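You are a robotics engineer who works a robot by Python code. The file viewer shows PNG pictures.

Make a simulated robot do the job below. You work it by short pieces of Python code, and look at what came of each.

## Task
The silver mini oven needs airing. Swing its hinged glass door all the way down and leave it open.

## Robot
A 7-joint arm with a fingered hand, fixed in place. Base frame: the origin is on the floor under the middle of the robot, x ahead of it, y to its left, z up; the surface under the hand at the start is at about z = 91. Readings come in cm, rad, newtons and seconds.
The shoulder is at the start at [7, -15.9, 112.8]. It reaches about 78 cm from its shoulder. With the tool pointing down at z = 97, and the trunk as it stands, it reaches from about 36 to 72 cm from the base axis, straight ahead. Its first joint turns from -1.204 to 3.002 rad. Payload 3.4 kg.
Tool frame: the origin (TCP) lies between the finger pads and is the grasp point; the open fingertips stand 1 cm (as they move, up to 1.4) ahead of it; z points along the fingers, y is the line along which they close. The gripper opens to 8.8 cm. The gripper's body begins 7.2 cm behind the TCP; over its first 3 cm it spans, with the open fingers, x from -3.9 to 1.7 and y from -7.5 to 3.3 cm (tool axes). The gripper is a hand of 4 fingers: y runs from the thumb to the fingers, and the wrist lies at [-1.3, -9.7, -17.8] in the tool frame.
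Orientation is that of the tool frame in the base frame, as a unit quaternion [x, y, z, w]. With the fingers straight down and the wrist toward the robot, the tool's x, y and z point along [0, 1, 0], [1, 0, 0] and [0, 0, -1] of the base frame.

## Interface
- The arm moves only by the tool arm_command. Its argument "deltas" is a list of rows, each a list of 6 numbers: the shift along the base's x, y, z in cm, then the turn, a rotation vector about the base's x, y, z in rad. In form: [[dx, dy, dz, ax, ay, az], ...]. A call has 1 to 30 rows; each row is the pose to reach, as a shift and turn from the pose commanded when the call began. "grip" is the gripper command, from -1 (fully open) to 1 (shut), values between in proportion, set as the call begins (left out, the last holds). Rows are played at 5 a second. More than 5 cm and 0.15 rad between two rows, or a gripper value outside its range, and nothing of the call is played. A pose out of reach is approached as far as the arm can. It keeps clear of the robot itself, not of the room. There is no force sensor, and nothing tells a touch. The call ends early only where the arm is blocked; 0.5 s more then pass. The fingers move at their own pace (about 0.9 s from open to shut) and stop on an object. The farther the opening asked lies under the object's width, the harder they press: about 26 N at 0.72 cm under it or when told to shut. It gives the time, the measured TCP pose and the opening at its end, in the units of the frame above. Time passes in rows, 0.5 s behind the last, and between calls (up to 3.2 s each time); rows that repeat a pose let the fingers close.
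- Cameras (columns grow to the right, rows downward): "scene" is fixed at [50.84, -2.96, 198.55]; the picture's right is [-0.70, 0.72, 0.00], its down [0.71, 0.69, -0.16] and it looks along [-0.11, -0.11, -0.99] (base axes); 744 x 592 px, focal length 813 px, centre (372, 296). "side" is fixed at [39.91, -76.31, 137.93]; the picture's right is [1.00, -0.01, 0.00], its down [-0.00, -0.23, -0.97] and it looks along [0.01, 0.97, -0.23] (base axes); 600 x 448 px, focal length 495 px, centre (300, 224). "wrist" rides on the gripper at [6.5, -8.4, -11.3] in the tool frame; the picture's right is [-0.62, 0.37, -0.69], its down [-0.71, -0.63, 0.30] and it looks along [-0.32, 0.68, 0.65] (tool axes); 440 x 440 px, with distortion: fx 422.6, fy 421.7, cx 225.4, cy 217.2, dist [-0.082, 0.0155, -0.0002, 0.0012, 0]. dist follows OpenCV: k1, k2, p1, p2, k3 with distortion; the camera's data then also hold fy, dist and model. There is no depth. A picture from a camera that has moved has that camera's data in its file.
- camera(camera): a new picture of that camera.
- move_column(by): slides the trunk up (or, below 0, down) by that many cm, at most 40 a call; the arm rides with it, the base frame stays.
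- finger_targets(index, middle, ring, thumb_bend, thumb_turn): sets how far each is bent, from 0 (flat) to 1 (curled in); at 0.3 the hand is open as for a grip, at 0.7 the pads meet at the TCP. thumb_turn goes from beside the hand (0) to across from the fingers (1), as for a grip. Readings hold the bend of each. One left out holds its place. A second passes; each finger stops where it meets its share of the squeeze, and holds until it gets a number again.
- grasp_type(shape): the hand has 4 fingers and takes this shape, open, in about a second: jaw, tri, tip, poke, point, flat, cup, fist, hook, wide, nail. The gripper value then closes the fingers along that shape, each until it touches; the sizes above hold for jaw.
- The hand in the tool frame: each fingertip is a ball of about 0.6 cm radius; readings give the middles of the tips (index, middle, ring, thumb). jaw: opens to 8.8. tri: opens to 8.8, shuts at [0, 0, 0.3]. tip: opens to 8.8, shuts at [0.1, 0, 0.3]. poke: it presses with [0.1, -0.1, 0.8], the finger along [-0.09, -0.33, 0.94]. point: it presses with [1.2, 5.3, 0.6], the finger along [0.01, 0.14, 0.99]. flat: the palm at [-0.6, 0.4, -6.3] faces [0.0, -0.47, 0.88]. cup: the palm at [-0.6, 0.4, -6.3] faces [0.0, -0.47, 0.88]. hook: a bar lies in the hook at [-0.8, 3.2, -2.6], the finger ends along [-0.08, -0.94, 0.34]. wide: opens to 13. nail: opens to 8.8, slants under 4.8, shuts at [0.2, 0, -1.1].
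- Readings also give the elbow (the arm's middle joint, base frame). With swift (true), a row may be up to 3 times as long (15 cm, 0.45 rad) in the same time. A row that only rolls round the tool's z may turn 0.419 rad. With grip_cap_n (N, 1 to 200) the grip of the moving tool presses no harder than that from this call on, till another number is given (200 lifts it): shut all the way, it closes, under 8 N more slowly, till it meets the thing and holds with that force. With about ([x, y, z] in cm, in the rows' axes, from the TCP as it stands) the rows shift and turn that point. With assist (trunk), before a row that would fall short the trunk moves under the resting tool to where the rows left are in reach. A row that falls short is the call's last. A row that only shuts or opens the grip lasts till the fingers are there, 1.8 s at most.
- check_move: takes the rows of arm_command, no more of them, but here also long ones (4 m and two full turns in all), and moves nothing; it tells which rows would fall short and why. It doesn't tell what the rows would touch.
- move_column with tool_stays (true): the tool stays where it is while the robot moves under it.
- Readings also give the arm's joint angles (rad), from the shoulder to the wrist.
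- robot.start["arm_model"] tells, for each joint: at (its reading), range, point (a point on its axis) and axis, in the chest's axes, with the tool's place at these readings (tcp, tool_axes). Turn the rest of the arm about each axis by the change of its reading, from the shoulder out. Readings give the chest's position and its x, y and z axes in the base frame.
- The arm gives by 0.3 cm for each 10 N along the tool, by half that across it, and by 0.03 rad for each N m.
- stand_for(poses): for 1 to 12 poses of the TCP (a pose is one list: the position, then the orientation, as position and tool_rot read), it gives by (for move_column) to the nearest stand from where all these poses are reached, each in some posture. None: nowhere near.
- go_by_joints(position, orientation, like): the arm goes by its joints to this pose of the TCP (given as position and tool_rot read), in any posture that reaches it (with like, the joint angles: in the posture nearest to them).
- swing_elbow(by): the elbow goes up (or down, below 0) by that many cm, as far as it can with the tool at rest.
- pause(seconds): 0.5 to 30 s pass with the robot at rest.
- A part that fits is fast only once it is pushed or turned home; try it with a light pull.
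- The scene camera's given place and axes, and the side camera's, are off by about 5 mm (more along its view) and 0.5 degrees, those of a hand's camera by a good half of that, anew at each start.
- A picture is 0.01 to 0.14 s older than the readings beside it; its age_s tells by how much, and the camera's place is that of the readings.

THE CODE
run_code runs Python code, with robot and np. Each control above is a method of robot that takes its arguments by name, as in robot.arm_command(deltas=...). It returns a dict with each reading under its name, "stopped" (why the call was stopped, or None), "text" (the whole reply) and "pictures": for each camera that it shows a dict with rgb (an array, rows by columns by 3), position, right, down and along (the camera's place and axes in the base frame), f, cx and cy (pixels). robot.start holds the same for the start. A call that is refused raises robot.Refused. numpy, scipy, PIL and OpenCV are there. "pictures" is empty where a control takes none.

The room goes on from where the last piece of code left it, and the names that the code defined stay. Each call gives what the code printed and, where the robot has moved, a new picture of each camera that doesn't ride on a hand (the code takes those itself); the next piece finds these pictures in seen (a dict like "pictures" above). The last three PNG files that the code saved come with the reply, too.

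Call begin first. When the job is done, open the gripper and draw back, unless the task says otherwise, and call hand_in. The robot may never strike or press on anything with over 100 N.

Request:
begin()

```text
The code runs in /workdir/runs/start0.
time: 0.0
position: [36.96, 14.26, 136.44]
tool_rot: [0.707, 0.707, 0.0, 0.0]
finger_gap: 8.77
shape: jaw
bend: [0.3, 0.3, 0.3, 0.3, 0.97]
fingertips: [[0.49, 4.91, 0.21], [-0.97, 4.95, 0.25], [-2.24, 5.01, 0.05], [0.01, -5.0, 0.1]]
joint angles: [2.679, -0.127, 1.587, 0.848, 1.955, 1.834, -2.11]
elbow: [19.2, -9.46, 137.24]
trunk travel left (down, up): [-75.0, 9.0]
chest position: [-0.03, -0.01, 112.71]
chest axes: [[1.0, 0.0, -0.0002], [0.0, 1.0, 0.0002], [0.0002, -0.0002, 1.0]]
at 0 s; pictures: scene, side
```

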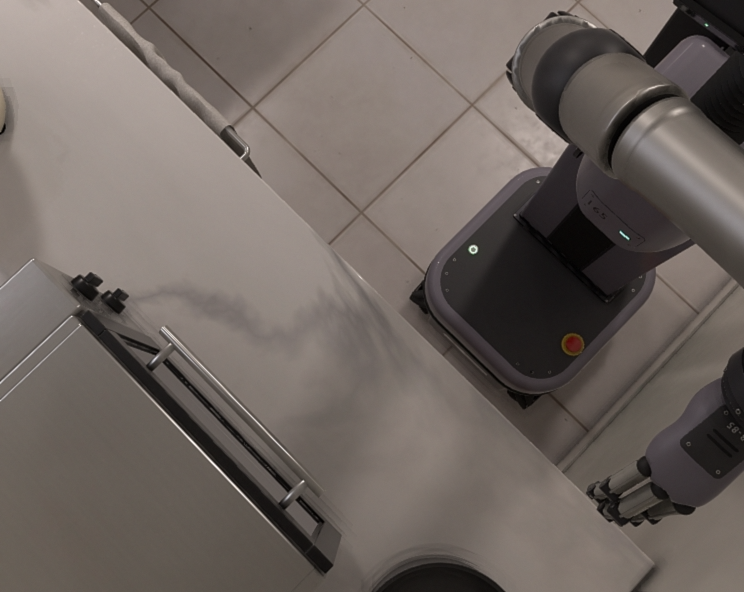

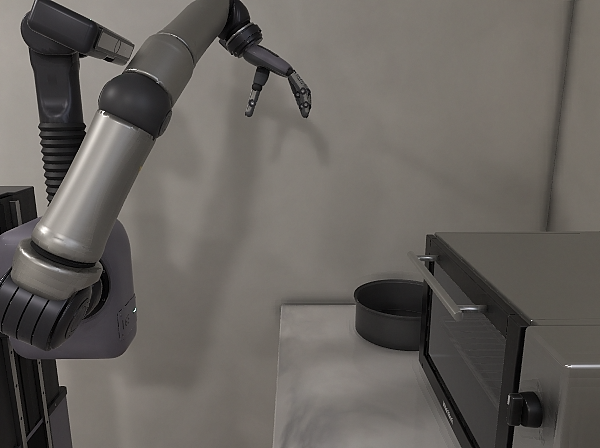

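```python
from PIL import Image
import cv2
print(robot.start.keys())
print(robot.start['arm_model'])
P=robot.start['pictures']
for k,v in P.items():
    print(k,{a:b for a,b in v.items() if a!='rgb'})
    im=Image.fromarray(v['rgb']); im.resize((im.width*2,im.height*2),Image.LANCZOS).save(k+'.png')
r=robot.camera(camera='wrist')
w=r['pictures']['wrist']
print({a:b for a,b in w.items() if a!='rgb'})
Image.fromarray(w['rgb']).resize((880,880),Image.LANCZOS).save('wrist.png')
```

```text
dict_keys(['stopped', 'text', 'time', 'position', 'tool_rot', 'finger_gap', 'shape', 'bend', 'fingertips', 'joint angles', 'elbow', 'trunk travel left (down, up)', 'chest position', 'chest axes', 'pictures', 'arm_model'])
{'at': [2.67978, -0.12741, 1.58668, 0.84823, 1.9539, 1.83504, -2.11063], 'range': [[-1.15192, 2.96706], [-0.40143, 2.56563], [-2.56563, 2.56563], [0.03491, 2.51327], [-2.86234, 2.86234], [-2.00713, 2.00713], [-3.00197, 3.00197]], 'point': [[6.97, -9.19, 0.03], [6.97, -15.85, 0.03], [10.68, -14.79, 7.48], [19.13, -9.46, 24.57], [22.45, -3.32, 31.42], [27.2, 13.14, 41.49], [30.51, 13.14, 37.1]], 'axis': [[0.0, -1.0, 0.0002], [0.8953, -0.0001, -0.4454], [0.4418, 0.1272, 0.8881], [-0.8943, -0.0156, 0.4471], [0.239, 0.8281, 0.5071], [-0.6851, 0.5139, -0.5163], [0.6018, 0.0, -0.7986]], 'slides': [False, False, False, False, False, False, False], 'tcp': [36.88, 14.4, 23.71], 'tool_axes': [[-0.0001, 1.0, -0.0001], [1.0, 0.0001, 0.0], [0.0, -0.0001, -1.0]]}
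scene {'position': array([ 50.84,  -2.96, 198.55]), 'right': array([-0.6989,  0.7152,  0.    ]), 'down': array([ 0.7062,  0.6902, -0.1578]), 'along': array([-0.1129, -0.1103, -0.9875]), 'f': 813.3, 'cx': 372.0, 'cy': 296.0, 'age_s': 0.106}
wrist {'position': array([ 28.44,  20.82, 147.71]), 'right': array([ 0.3687, -0.6205,  0.6922]), 'down': array([-0.63  , -0.7143, -0.3047]), 'along': array([ 0.6835, -0.3238, -0.6542]), 'f': 422.6, 'cx': 225.4, 'cy': 217.2, 'fy': 421.7, 'dist': array([-0.082 ,  0.0155, -0.0002,  0.0012,  0.    ]), 'model': 'radial', 'age_s': 0.097}
side {'position': array([ 39.91, -76.31, 137.93]), 'right': array([ 1.    , -0.0055,  0.    ]), 'down': array([-0.0013, -0.2285, -0.9735]), 'along': array([ 0.0054,  0.9735, -0.2285]), 'f': 495.1, 'cx': 300.0, 'cy': 224.0, 'age_s': 0.121}
{'position': array([ 28.44,  20.82, 147.71]), 'right': array([ 0.3687, -0.6205,  0.6922]), 'down': array([-0.63  , -0.7143, -0.3047]), 'along': array([ 0.6835, -0.3238, -0.6542]), 'f': 422.6, 'cx': 225.4, 'cy': 217.2, 'fy': 421.7, 'dist': array([-0.082 ,  0.0155, -0.0002,  0.0012,  0.    ]), 'model': 'radial', 'age_s': 0.097}
at 0 s; pictures: scene.png, side.png, wrist.png
```

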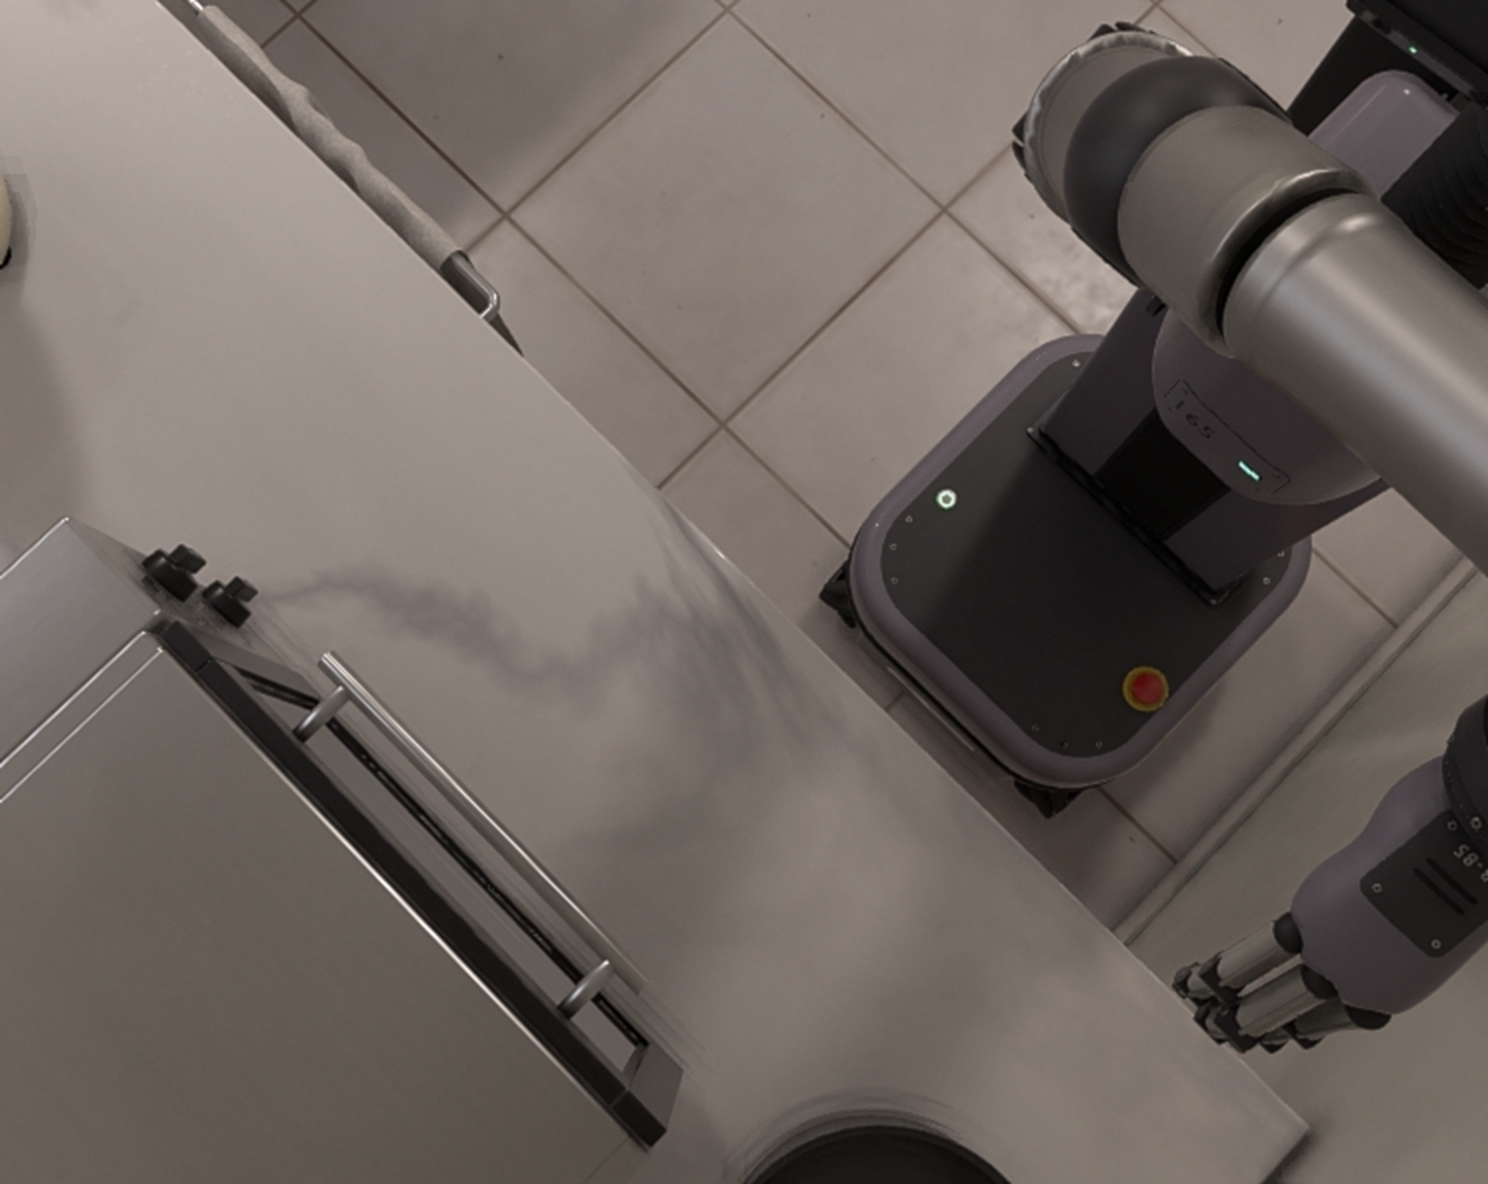

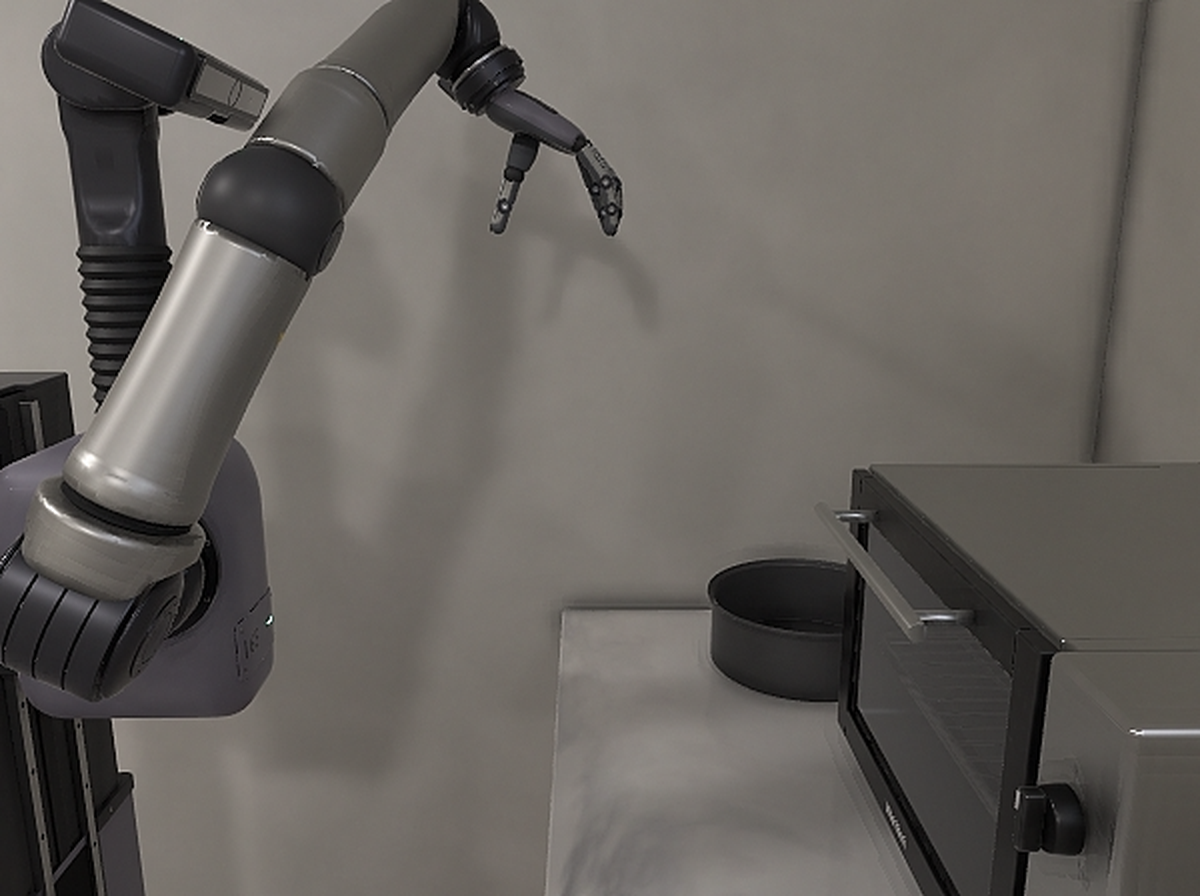

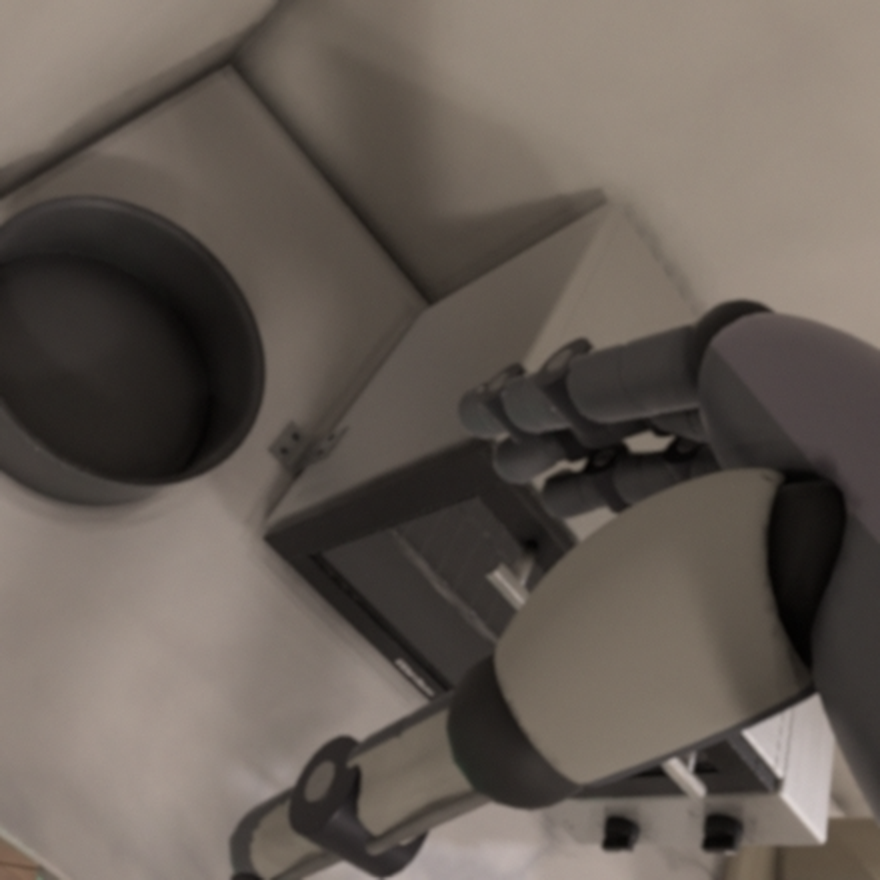

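```python
def crop(img,x0,y0,x1,y1,s,name,gain=1.0,grid=20):
    a=np.clip((img[y0:y1,x0:x1].astype(float)/255)**(1/gain)*255,0,255).astype(np.uint8)
    a=cv2.resize(a,None,fx=s,fy=s,interpolation=cv2.INTER_CUBIC)
    a=np.ascontiguousarray(a)
    for x in range((x0//grid+1)*grid,x1,grid):
        X=int((x-x0+0.5)*s); cv2.line(a,(X,0),(X,8),(255,255,0),1); cv2.putText(a,str(x),(X-10,20),0,0.35,(255,255,0),1)
    for y in range((y0//grid+1)*grid,y1,grid):
        Y=int((y-y0+0.5)*s); cv2.line(a,(0,Y),(8,Y),(255,255,0),1); cv2.putText(a,str(y),(10,Y+4),0,0.35,(255,255,0),1)
    Image.fromarray(a).save(name)
crop(P['scene']['rgb'],50,280,360,592,4,'a.png',1.5)
crop(P['side']['rgb'],390,220,570,448,5,'b.png',1.7)
def ray(c,u,v):
    if 'dist' in c:
        K=np.array([[c['f'],0,c['cx']],[0,c['fy'],c['cy']],[0,0,1]])
        x,y=cv2.undistortPoints(np.array([[[u,v]]],float),K,np.array(c['dist']))[0,0]
    else:
        x=(u-c['cx'])/c['f'];y=(v-c['cy'])/c['f']
    d=c['along']+x*c['right']+y*c['down']
    return np.array(c['position']),d/np.linalg.norm(d)
def tri(*obs):
    A=np.zeros((3,3));b=np.zeros(3);R=[]
    for c,u,v in obs:
        o,d=ray(c,u,v);M=np.eye(3)-np.outer(d,d);A+=M;b+=M@o;R.append((o,M))
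    p=np.linalg.solve(A,b)
    return p.round(2),[round(float(np.linalg.norm(M@(p-o))),2) for o,M in R]
def onz(c,u,v,z):
    o,d=ray(c,u,v);return (o+d*(z-o[2])/d[2]).round(2)
def proj(c,p):
    q=np.array(p)-c['position'];x=q@c['right']/(q@c['along']);y=q@c['down']/(q@c['along'])
    if 'dist' in c:
        k1,k2,p1,p2,k3=c['dist'];r2=x*x+y*y;f=1+k1*r2+k2*r2*r2
        x,y=x*f+2*p1*x*y+p2*(r2+2*x*x),y*f+p1*(r2+2*y*y)+2*p2*x*y
    return np.array([c['cx']+c['f']*x,c['cy']+c.get('fy',c['f'])*y])
S=P['scene'];D=P['side']
print(tri((S,162.5,329),(D,457.5,316.5)))
print(tri((S,320.5,493.5),(D,410,254)))
print(tri((S,654,565),(D,281,304)))
```

```text
(array([ 58.31, -25.1 , 115.34]), [0.56, 0.56])
(array([ 58.39,  -1.83, 115.62]), [0.78, 0.78])
(array([37.17, 34.58, 92.11]), [1.2, 1.2])
at 0 s; pictures: a.png, b.png
```

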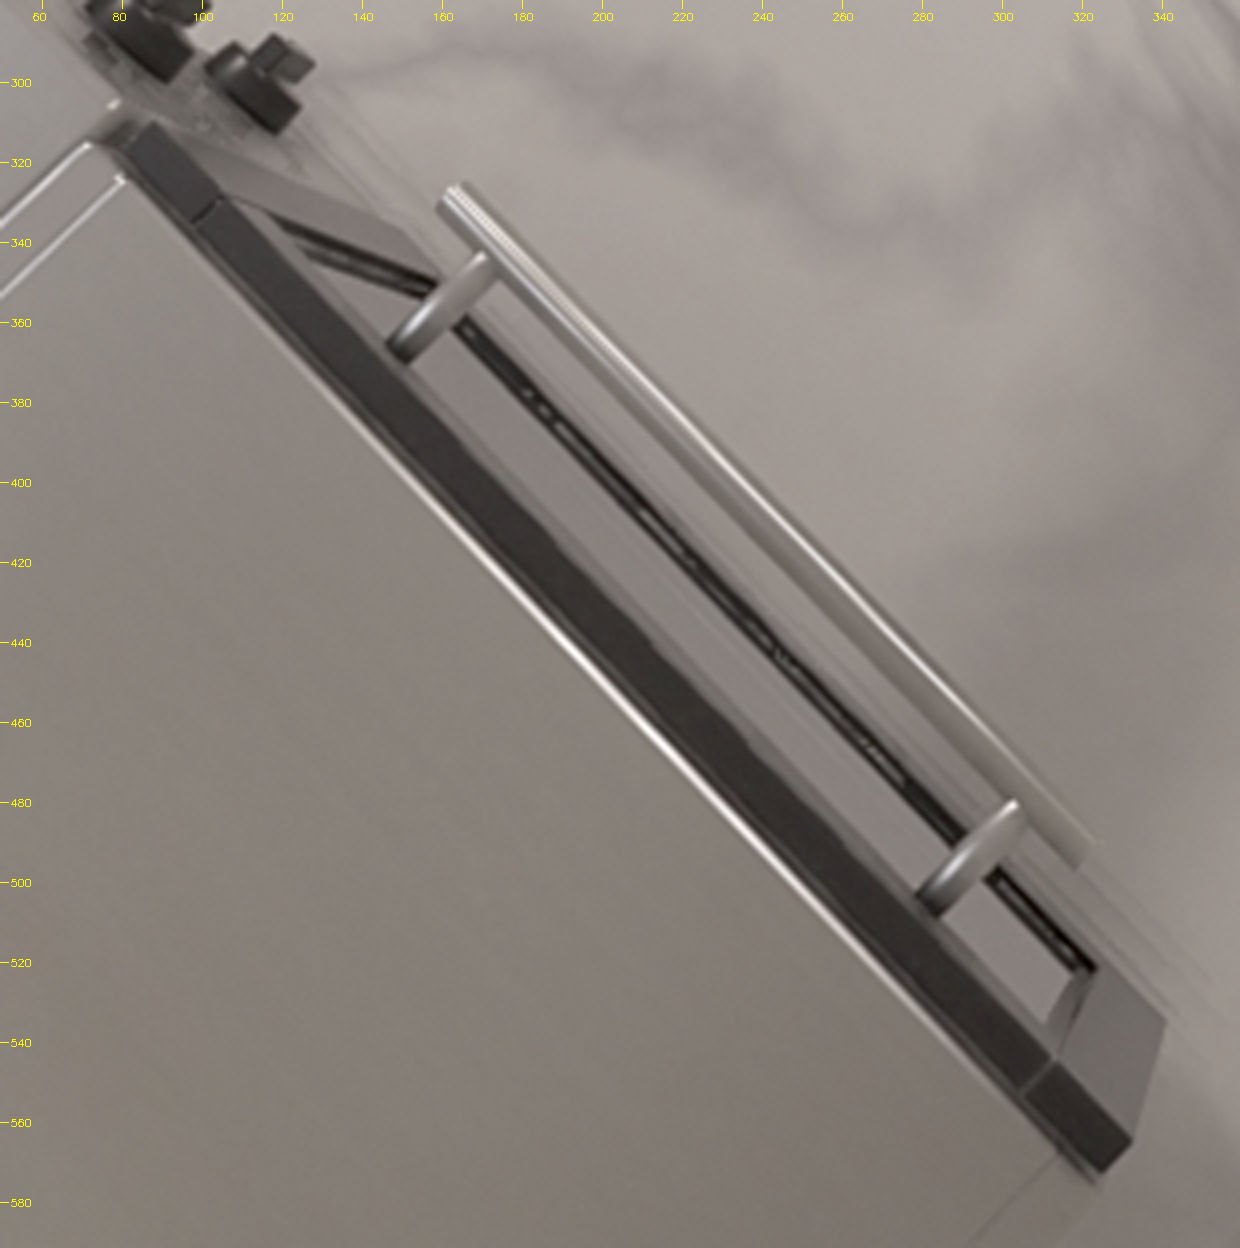

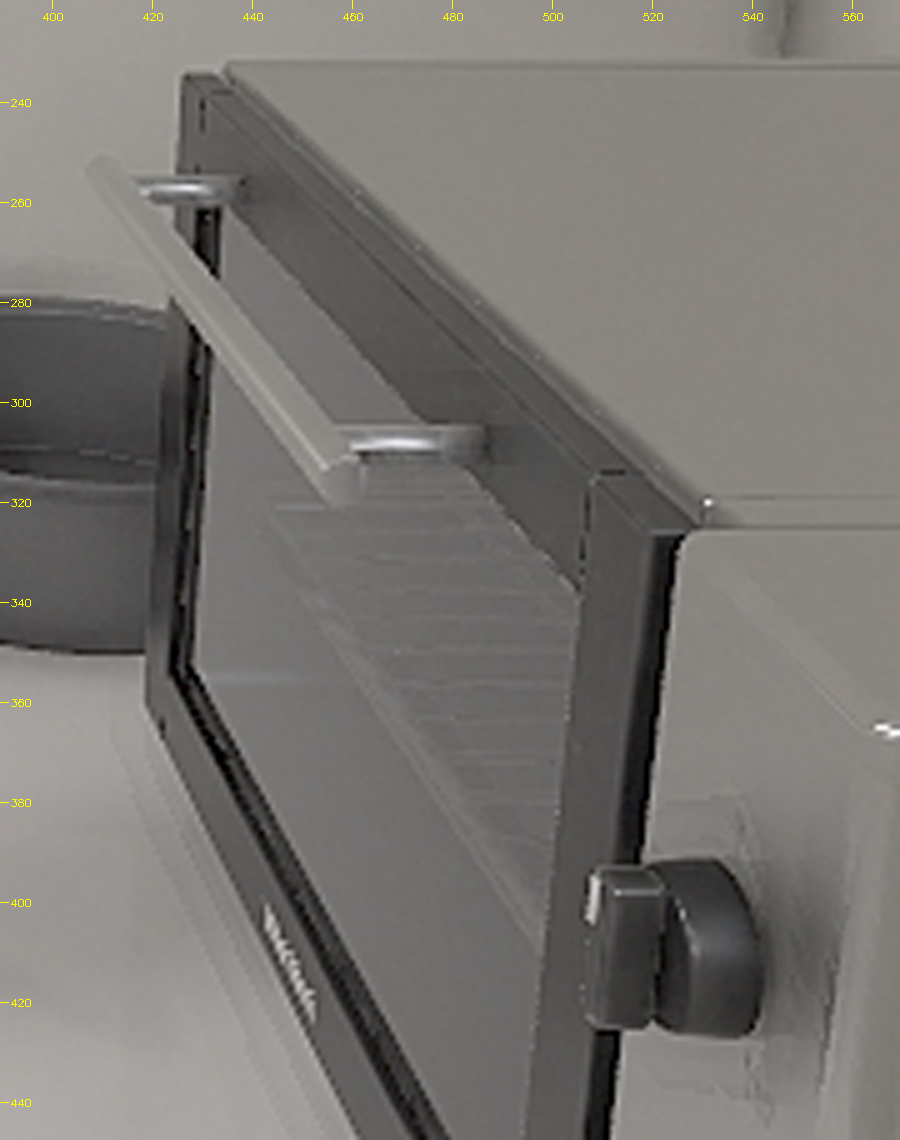

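```python
print('door top left front',tri((S,332,564.5),(D,426,234.5),(w,None,None)[:1]+(0,0)) if False else tri((S,332,564.5),(D,426,234.5)))
print('door top right front',tri((S,87.5,310),(D,519,326)))
print('door bottom left front',tri((S,341,534.5),(D,418.5,360)), tri((S,341,534.5),(D,418.5,360),(w,132,269)))
print('post R base',tri((S,148.5,368),(D,486,308)))
print('post L base',tri((S,281,506),(D,438,257)))
print('handle L', tri((S,320.5,493.5),(D,410,253),(w,246,287)))
print('handle R', tri((S,161.5,327),(D,457.5,316.5),(w,350,396)))
for n,o in [('S,w',((S,320.5,493.5),(w,246,287))),('D,w',((D,410,253),(w,246,287))),('S,w',((S,161.5,327),(w,350,396))),('D,w',((D,457.5,316.5),(w,350,396)))]: print(n,tri(*o))
print('corner',onz(S,654,565,91),onz(D,281,304,91))
print('edge',onz(S,262,177,91),onz(S,563,472,91),onz(D,273,447,91))
for p in [[36.96-5,14.27,136.34],[36.96+4.95,14.27-0.97,136.2],[36.96+4.91,14.27+.49,136.2],[36.96+5,14.27-2.24,136.4]]: print(proj(S,p),proj(D,p),proj(w,p))
crop(P['scene']['rgb'],570,440,720,560,6,'a.png',1.5)
crop(P['side']['rgb'],220,30,340,140,7,'b.png',1.5)
crop(w['rgb'],110,180,440,440,3,'c.png',1.5)
```

```text
door top left front (array([ 62.17,   3.64, 117.39]), [0.76, 0.76])
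door top right front (array([ 62.19, -31.42, 117.13]), [0.5, 0.5])
door bottom left front (array([62.24,  3.74, 94.27]), [0.8, 0.8]) (array([62.05,  3.6 , 94.19]), [0.98, 0.64, 0.44])
post R base (array([ 62.12, -23.16, 115.54]), [0.48, 0.48])
post L base (array([ 62.1 ,  -3.78, 115.73]), [0.64, 0.64])
handle L (array([ 58.08,  -1.98, 115.46]), [1.09, 0.6, 0.74])
handle R (array([ 58.11, -25.36, 115.28]), [0.69, 0.45, 0.31])
S,w (array([ 58.87,  -2.45, 114.04]), [0.65, 0.65])
D,w (array([ 57.36,  -1.91, 115.6 ]), [0.27, 0.27])
S,w (array([ 58.58, -25.91, 114.6 ]), [0.35, 0.35])
D,w (array([ 57.7 , -25.15, 115.32]), [0.02, 0.02])
corner [38.26 34.9  91.  ] [35.87 37.64 91.  ]
edge [ 37.27 -37.31  91.  ] [37.76 18.83 91.  ] [ 36.41 -15.03  91.  ]
[708.56713677 406.47160074] [252.7378739  116.92790196] [139.00588627 421.18746803]
[611.10267869 493.42153376] [308.51409435 117.82793365] [262.09636323 225.82963001]
[626.1021916  507.06987116] [308.11124279 117.66777562] [242.25344855 203.08231008]
[598.71734599 481.93643634] [308.96715802 116.79919752] [281.93595159 243.2856751 ]
at 0 s; pictures: a.png, b.png, c.png
```

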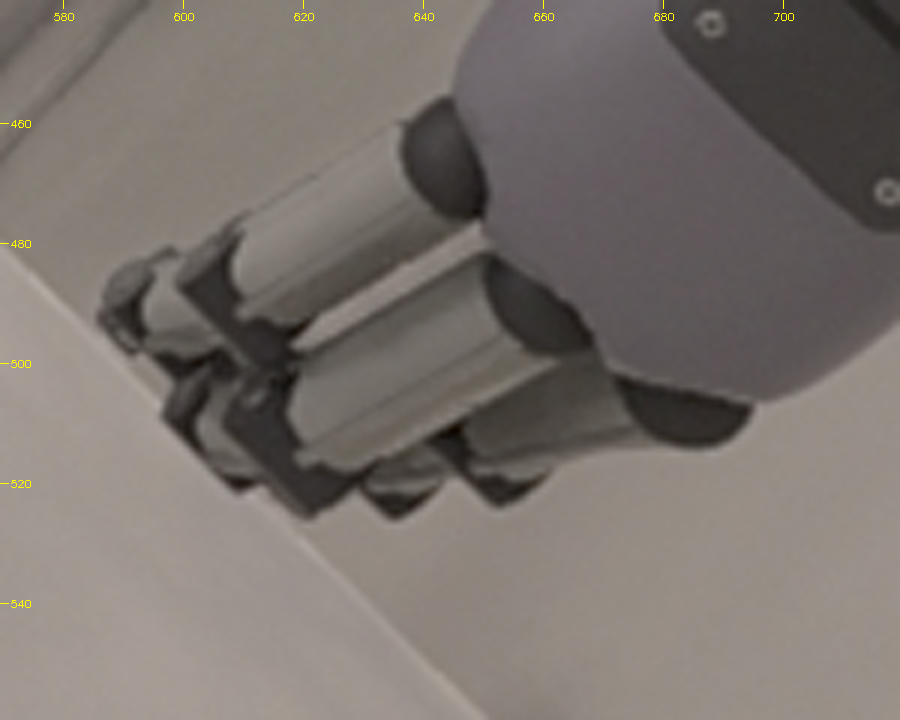

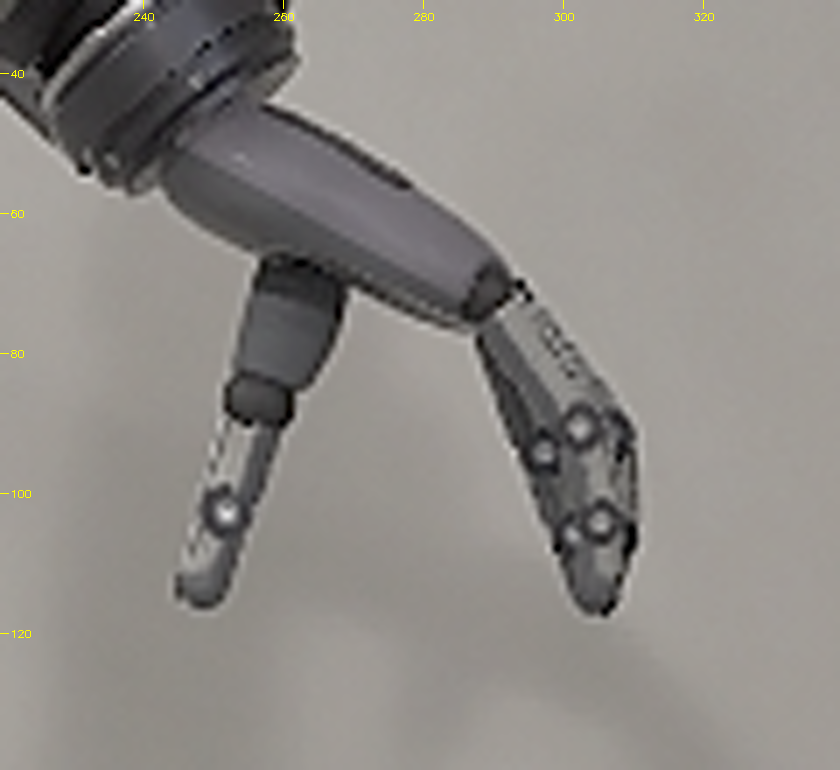

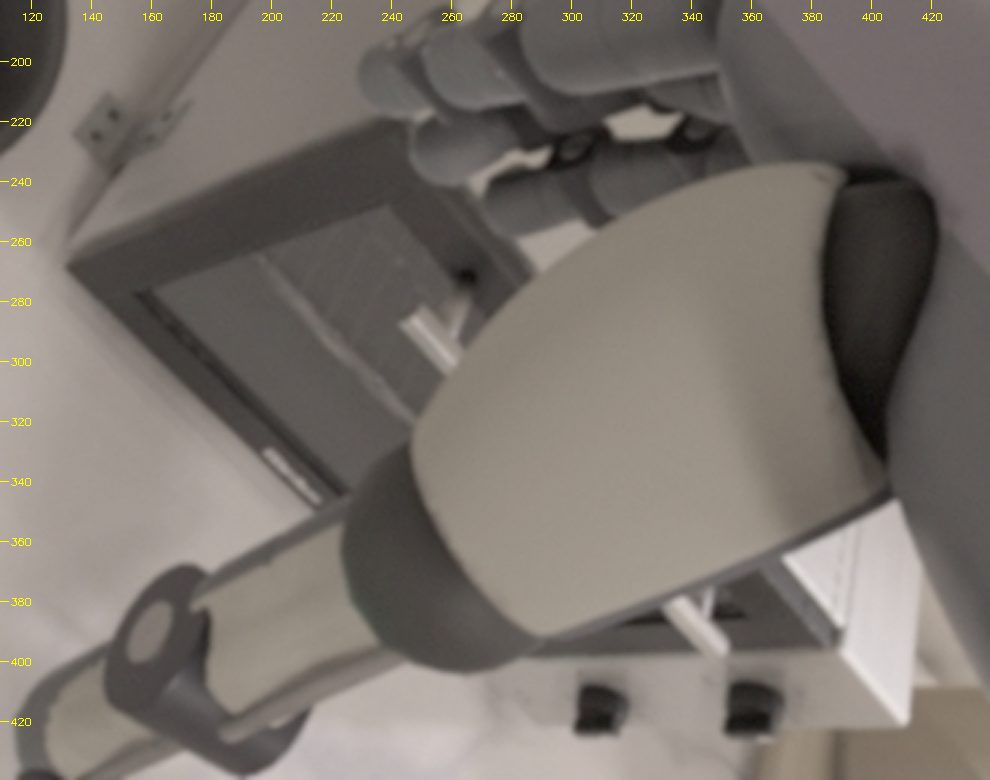

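```python
ims=[]
def side(): return robot.camera(camera='side')['pictures']['side']
def tile(ims,name,n=3):
    rows=[np.hstack(ims[i:i+n]+[np.zeros_like(ims[0])]*(n-len(ims[i:i+n]))) for i in range(0,len(ims),n)]
    Image.fromarray(np.vstack(rows)).save(name)
def cut(img,x0,y0,x1,y1,s,g=1.5):
    a=np.clip((img[y0:y1,x0:x1].astype(float)/255)**(1/g)*255,0,255).astype(np.uint8)
    return cv2.resize(a,None,fx=s,fy=s,interpolation=cv2.INTER_CUBIC)
r=robot.grasp_type(shape='hook');print(r['text']);ims.append(cut(side()['rgb'],220,20,350,140,4))
r=robot.grasp_type(shape='flat');print(r['bend'],r['fingertips']);ims.append(cut(side()['rgb'],220,20,350,140,4))
for b in [0.0,0.1,0.2,0.3]:
    r=robot.finger_targets(index=b,middle=b,ring=b);print(b,r['bend'],r['fingertips']);ims.append(cut(side()['rgb'],220,20,350,140,4))
tile(ims,'a.png')
```

```text
time: 1.6
position: [36.95, 14.26, 136.44]
tool_rot: [0.707, 0.707, 0.0, 0.0]
finger_gap: 3.97
shape: hook
bend: [0.57, 0.5, 0.53, 0.74, 0.12]
fingertips: [[0.73, 2.92, -1.29], [-0.87, 3.26, -0.67], [-2.4, 2.83, -1.07], [4.12, 4.18, -3.57]]
joint angles: [2.679, -0.127, 1.587, 0.848, 1.955, 1.834, -2.11]
elbow: [19.2, -9.46, 137.24]
trunk travel left (down, up): [-75.0, 9.0]
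chest position: [-0.04, -0.01, 112.71]
chest axes: [[1.0, 0.0, -0.0002], [0.0, 1.0, 0.0002], [0.0002, -0.0002, 1.0]]
[0.05, 0.04, 0.06, 0.34, 0.15] [[0.85, 7.69, -1.66], [-0.9, 8.52, -1.25], [-2.76, 7.74, -1.52], [3.4, 4.75, -3.95]]
0.0 [0.0, 0.0, 0.0, 0.7, 0.0] [[1.02, 8.14, -2.07], [-0.92, 8.91, -1.73], [-2.78, 8.34, -2.03], [3.3, 4.72, -3.9]]
0.1 [0.11, 0.1, 0.05, 0.71, 0.06] [[0.72, 6.97, -0.89], [-0.83, 7.79, -0.65], [-2.55, 7.67, -1.42], [3.39, 4.68, -3.91]]
0.2 [0.22, 0.2, 0.19, 0.34, 0.17] [[0.63, 5.8, -0.21], [-0.84, 6.39, 0.04], [-2.51, 6.29, -0.45], [3.39, 4.68, -3.91]]
0.3 [0.31, 0.3, 0.3, 0.34, 0.19] [[0.44, 4.82, 0.26], [-0.89, 4.99, 0.41], [-2.31, 4.98, 0.0], [3.39, 4.68, -3.91]]
at 7 s; pictures: scene, side, a.png
```

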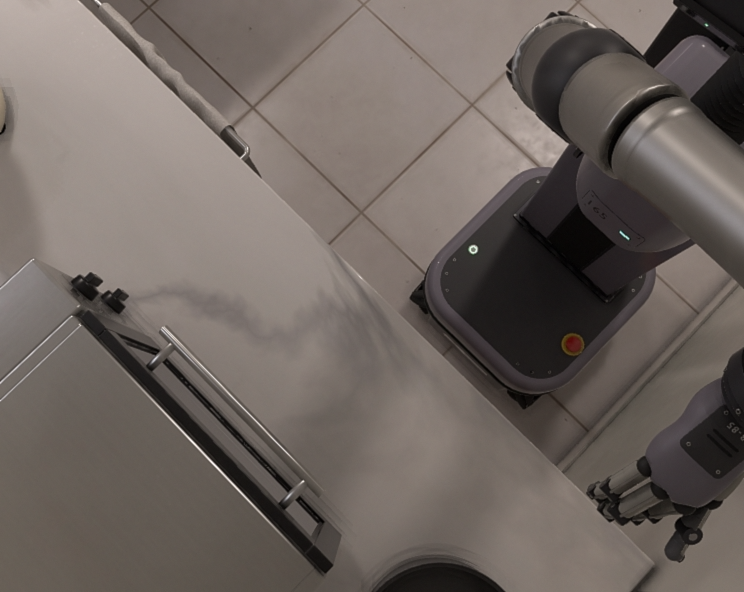

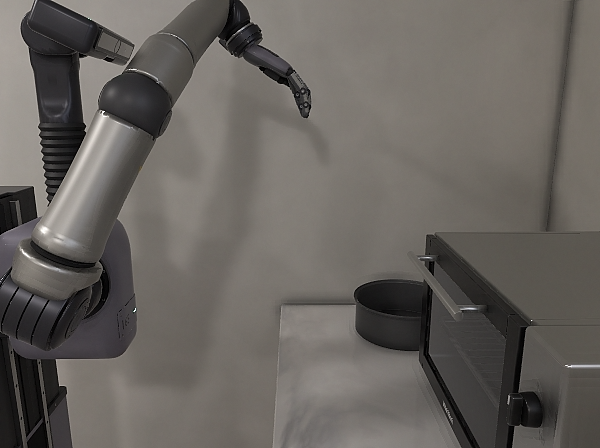

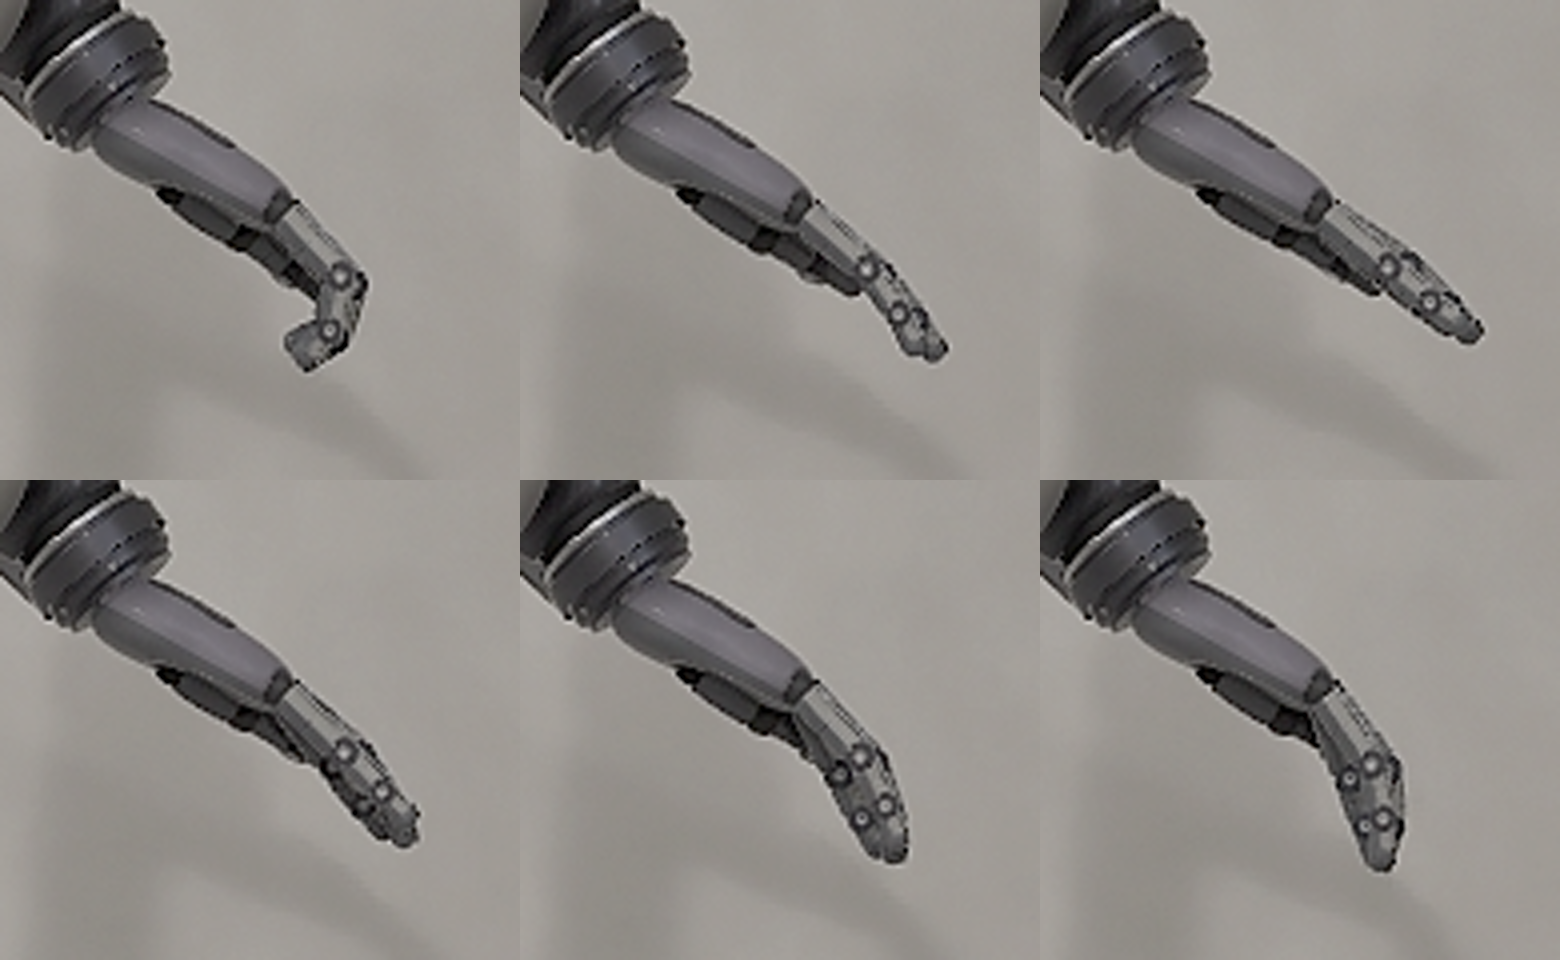

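```python
from scipy.spatial.transform import Rotation as Rot
r=robot.finger_targets(index=0,middle=0,ring=0);print(r['bend'],r['fingertips'])
R0=Rot.from_matrix(np.array([[0,1,0],[1,0,0],[0,0,-1]]).T.astype(float))
cmd=[np.array(r['position']),R0]
T=np.array([-0.9,8.45,-2.05]);uT=np.array([0,0.766,0.643]);nT=np.array([0,-0.643,0.766])
def Re(e): return Rot.from_rotvec([0,np.radians(e-40),0])*R0
def pose_tip(p,e): R=Re(e);return np.array(p,float)-R.apply(T),R
def pose_bar(b,e,d=1.8,off=1.42):
    R=Re(e);return np.array(b,float)-R.apply(T-d*uT+off*nT),R
def rows_for(poses,base=None):
    p0,Rb=base or cmd
    return [list(map(float,np.r_[p-p0,(R*Rb.inv()).as_rotvec()])) for p,R in poses]
def interp(a,b,dl=2.0,da=0.07):
    rv=(b[1]*a[1].inv()).as_rotvec()
    n=int(max(1,np.ceil(np.linalg.norm(b[0]-a[0])/dl),np.ceil(np.linalg.norm(rv)/da)))
    return [(a[0]+(b[0]-a[0])*k/n,Rot.from_rotvec(rv*k/n)*a[1]) for k in range(1,n+1)]
H=np.array([63.0,94.0]);B0=np.array([58.4,114.7]);Y=-12.0
def bar(th):
    t=np.radians(th);v=B0-H
    return np.array([H[0]+v[0]*np.cos(t)-v[1]*np.sin(t),Y,H[1]+v[0]*np.sin(t)+v[1]*np.cos(t)])
def eof(th): return 80-th*63/85
path=[pose_tip([55,Y,128],60),pose_tip([59.5,Y,122],80),pose_tip([60.9,Y,113],80)]+[pose_bar(bar(t),eof(t)) for t in range(0,86,7)]
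for p,R in path: print(p.round(1),(p+R.apply([-1.3,-9.7,-17.8])).round(1))
print(robot.check_move(deltas=rows_for(path))['text'])
print(robot.stand_for(poses=[list(map(float,np.r_[p,R.as_quat()])) for p,R in path[1:3]+path[3::2]])['text'])
```

```text
[0.19, 0.03, 0.0, 0.71, 0.06] [[0.84, 6.2, -0.43], [-0.89, 8.74, -1.38], [-2.71, 8.21, -1.94], [3.39, 4.68, -3.91]]
[ 46.4 -11.1 129. ] [ 43.3 -12.4 149. ]
[ 51.7 -11.1 125.9] [ 55.7 -12.4 145.7]
[ 53.1 -11.1 116.9] [ 57.1 -12.4 136.7]
[ 52.3 -11.1 117. ] [ 56.3 -12.4 136.9]
[ 49.6 -11.1 115.8] [ 51.8 -12.4 135.9]
[ 47.1 -11.1 114.2] [ 47.5 -12.4 134.4]
[ 44.8 -11.1 112.3] [ 43.3 -12.4 132.5]
[ 42.7 -11.1 110.1] [ 39.4 -12.4 130.1]
[ 40.9 -11.1 107.8] [ 35.8 -12.4 127.4]
[ 39.3 -11.1 105.2] [ 32.5 -12.4 124.2]
[ 38.1 -11.1 102.4] [ 29.5 -12.4 120.8]
[ 37.2 -11.1  99.5] [ 27.  -12.4 117. ]
[ 36.6 -11.1  96.5] [ 24.9 -12.4 113. ]
[ 36.4 -11.1  93.4] [ 23.2 -12.4 108.8]
[ 36.5 -11.1  90.3] [ 22.  -12.4 104.5]
[ 37.  -11.1  87.3] [ 21.3 -12.4 100.1]
would fall short: row 2, 12, 13, 14, 15, 16 (row 2: joint 6 at its end (1 is at the shoulder); short by 1.6 cm and 0.087 rad; the last pose is in reach with the trunk moved by -35.0 cm; with assist the robot looks for a place from which the rows are in reach)
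fingertips at the last pose, as now bent (base frame): [[42.6, -10.2, 90.0], [44.5, -11.9, 91.9], [43.8, -13.7, 92.2], [39.9, -7.6, 92.7]]
by: None
at 8 s; pictures: scene, side
```

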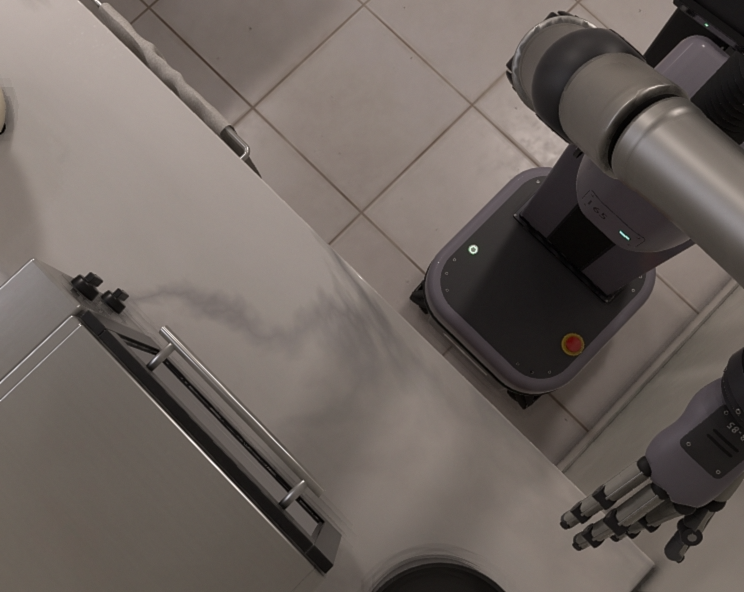

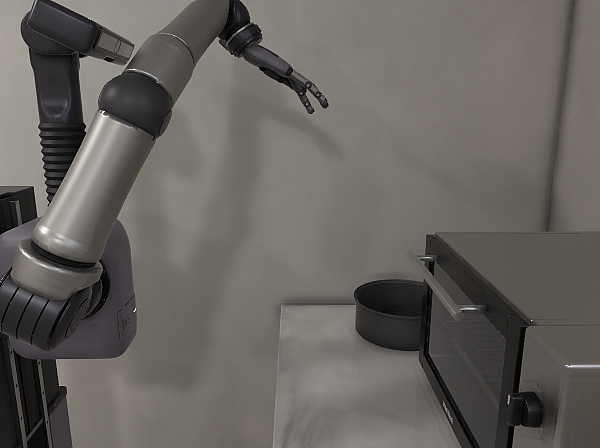

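```python
r=robot.pause(seconds=1);print(r['bend'],r['fingertips'])
r=robot.grasp_type(shape='flat');print(r['bend'],r['fingertips'])
r=robot.finger_targets(index=0,middle=0,ring=0);print(r['bend'],r['fingertips'])
r=robot.move_column(by=8);print(r['text'])
cmd=[np.array(r['position']),R0]
Y=-10.0
path=[pose_tip([55,Y,132],50),pose_tip([59.5,Y,122],80),pose_tip([60.9,Y,113],80)]+[pose_bar(bar(t),eof(t)) for t in range(0,86,7)]
print(robot.check_move(deltas=rows_for(path))['text'])
```

```text
[0.08, 0.0, 0.0, 0.7, 0.0] [[0.87, 7.27, -1.2], [-0.9, 8.99, -1.74], [-2.71, 8.21, -1.94], [3.26, 4.65, -3.84]]
[0.0, 0.0, 0.0, 0.7, 0.0] [[0.97, 8.01, -1.95], [-0.88, 8.68, -1.27], [-2.71, 8.21, -1.94], [3.26, 4.65, -3.84]]
[0.0, 0.0, 0.0, 0.7, 0.0] [[1.03, 8.22, -2.1], [-0.94, 9.06, -1.75], [-2.71, 8.21, -1.94], [3.26, 4.65, -3.84]]
time: 12.3
position: [37.12, 14.35, 144.38]
tool_rot: [0.707, 0.707, 0.0, -0.002]
finger_gap: 3.02
shape: fingers
bend: [0.0, 0.0, 0.0, 0.7, 0.0]
fingertips: [[1.03, 8.22, -2.1], [-0.88, 8.84, -1.72], [-2.71, 8.21, -1.94], [3.26, 4.65, -3.84]]
joint angles: [2.679, -0.126, 1.588, 0.853, 1.953, 1.834, -2.108]
elbow: [19.23, -9.48, 145.34]
trunk travel left (down, up): [-83.0, 1.0]
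chest position: [0.05, 0.1, 120.68]
chest axes: [[1.0, 0.0, -0.0003], [0.0, 1.0, 0.0003], [0.0003, -0.0003, 1.0]]
would fall short: row 12, 13, 14, 15, 16 (row 12: joint 4 at its end (1 is at the shoulder); short by 3.0 cm and 0.087 rad; another posture of the arm reaches the last pose; with assist the robot looks for a place from which the rows are in reach)
fingertips at the last pose, as now bent (base frame): [[43.6, -8.1, 92.4], [44.4, -10.0, 92.3], [43.7, -11.8, 92.3], [39.7, -5.8, 92.7]]
at 12 s; pictures: scene, side
```

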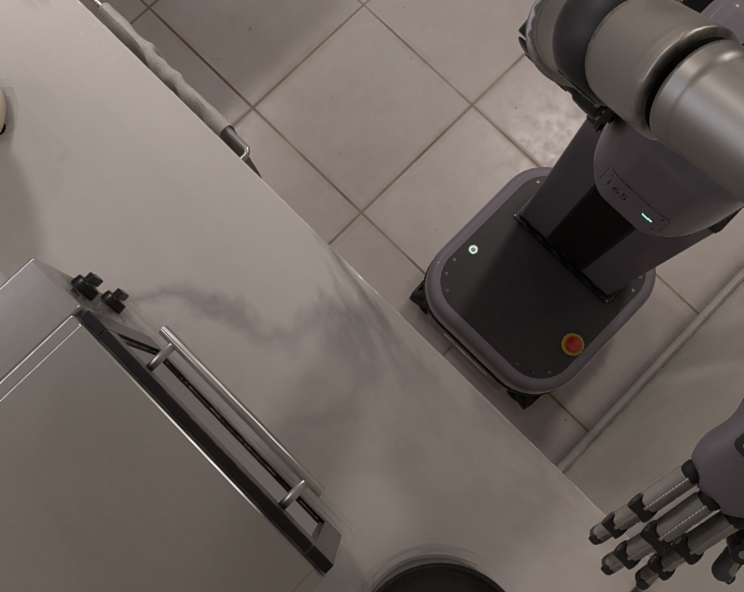

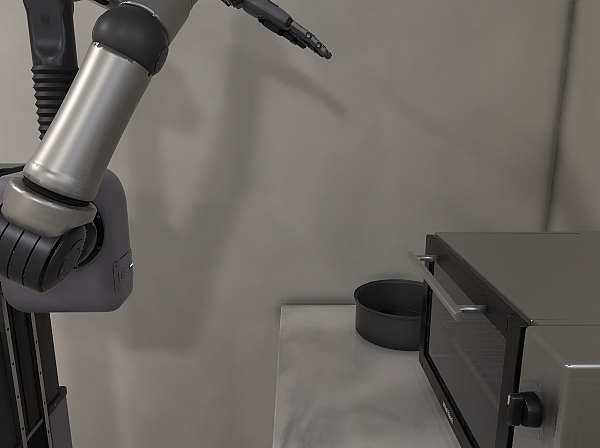

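```python
def play(poses,**kw):
    global cmd,last
    for i in range(0,len(poses),30):
        ch=poses[i:i+30]
        r=robot.arm_command(deltas=rows_for(ch),**kw);last=r
        cmd=[ch[-1][0].copy(),ch[-1][1]]
        err=np.array(r['position'])-cmd[0];ae=(Rot.from_quat(r['tool_rot'])*cmd[1].inv()).as_rotvec()
        print('t',r['time'],'stopped',r['stopped'],'err',err.round(2),ae.round(3),'q',r['joint angles'],'elbow',r['elbow'],'bend',r['bend'])
        if r['stopped'] or np.linalg.norm(err)>1.0 or 'short' in r['text']:
            print(r['text']);return r
    return r
def go(*ps,dl=2.0,da=0.07,**kw):
    L=[];a=cmd
    for p in ps: L+=interp(a,p,dl,da);a=p
    return play(L,**kw)
def tips(r): return (np.array(r['position'])+Rot.from_quat(r['tool_rot']).apply(r['fingertips'])).round(2)
def look(box=(330,160,520,350),s=5):
    global Dn,Sn,Wn
    Dn=side();Sn=robot.camera(camera='scene')['pictures']['scene'];Wn=robot.camera(camera='wrist')['pictures']['wrist']
    crop(Dn['rgb'],*box,s,'a.png',1.6)
    crop(Wn['rgb'],0,0,440,440,2,'c.png',1.3,40)
r=go(pose_tip([55,Y,132],50),pose_tip([60,Y,121],80))
print(tips(r))
look()
for t in tips(r): print(proj(Dn,t).round(1),proj(Sn,t).round(1),proj(Wn,t).round(1))
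```

```text
t 18.2 stopped None err [-0.19 -0.08  0.01] [ 0.001  0.002 -0.002] q [2.115, 0.305, 1.354, 0.815, 2.012, 1.939, -2.613] elbow [30.84, -21.6, 134.57] bend [0.0, 0.0, 0.0, 0.7, 0.0]
[[ 59.66  -8.16 121.18]
 [ 59.89 -10.07 120.49]
 [ 59.54 -11.9  121.06]
 [ 58.06  -5.93 124.82]]
[436.5 229. ] [266.2 454.9] [294.7 136.5]
[441.6 237.1] [251.2 442.1] [313.8 163.7]
[443.2 236.5] [239.4 425.7] [334.9 197.2]
[422.8 200.9] [291.4 461.1] [272.9 116.7]
at 18 s; pictures: scene, side, a.png, c.png
```

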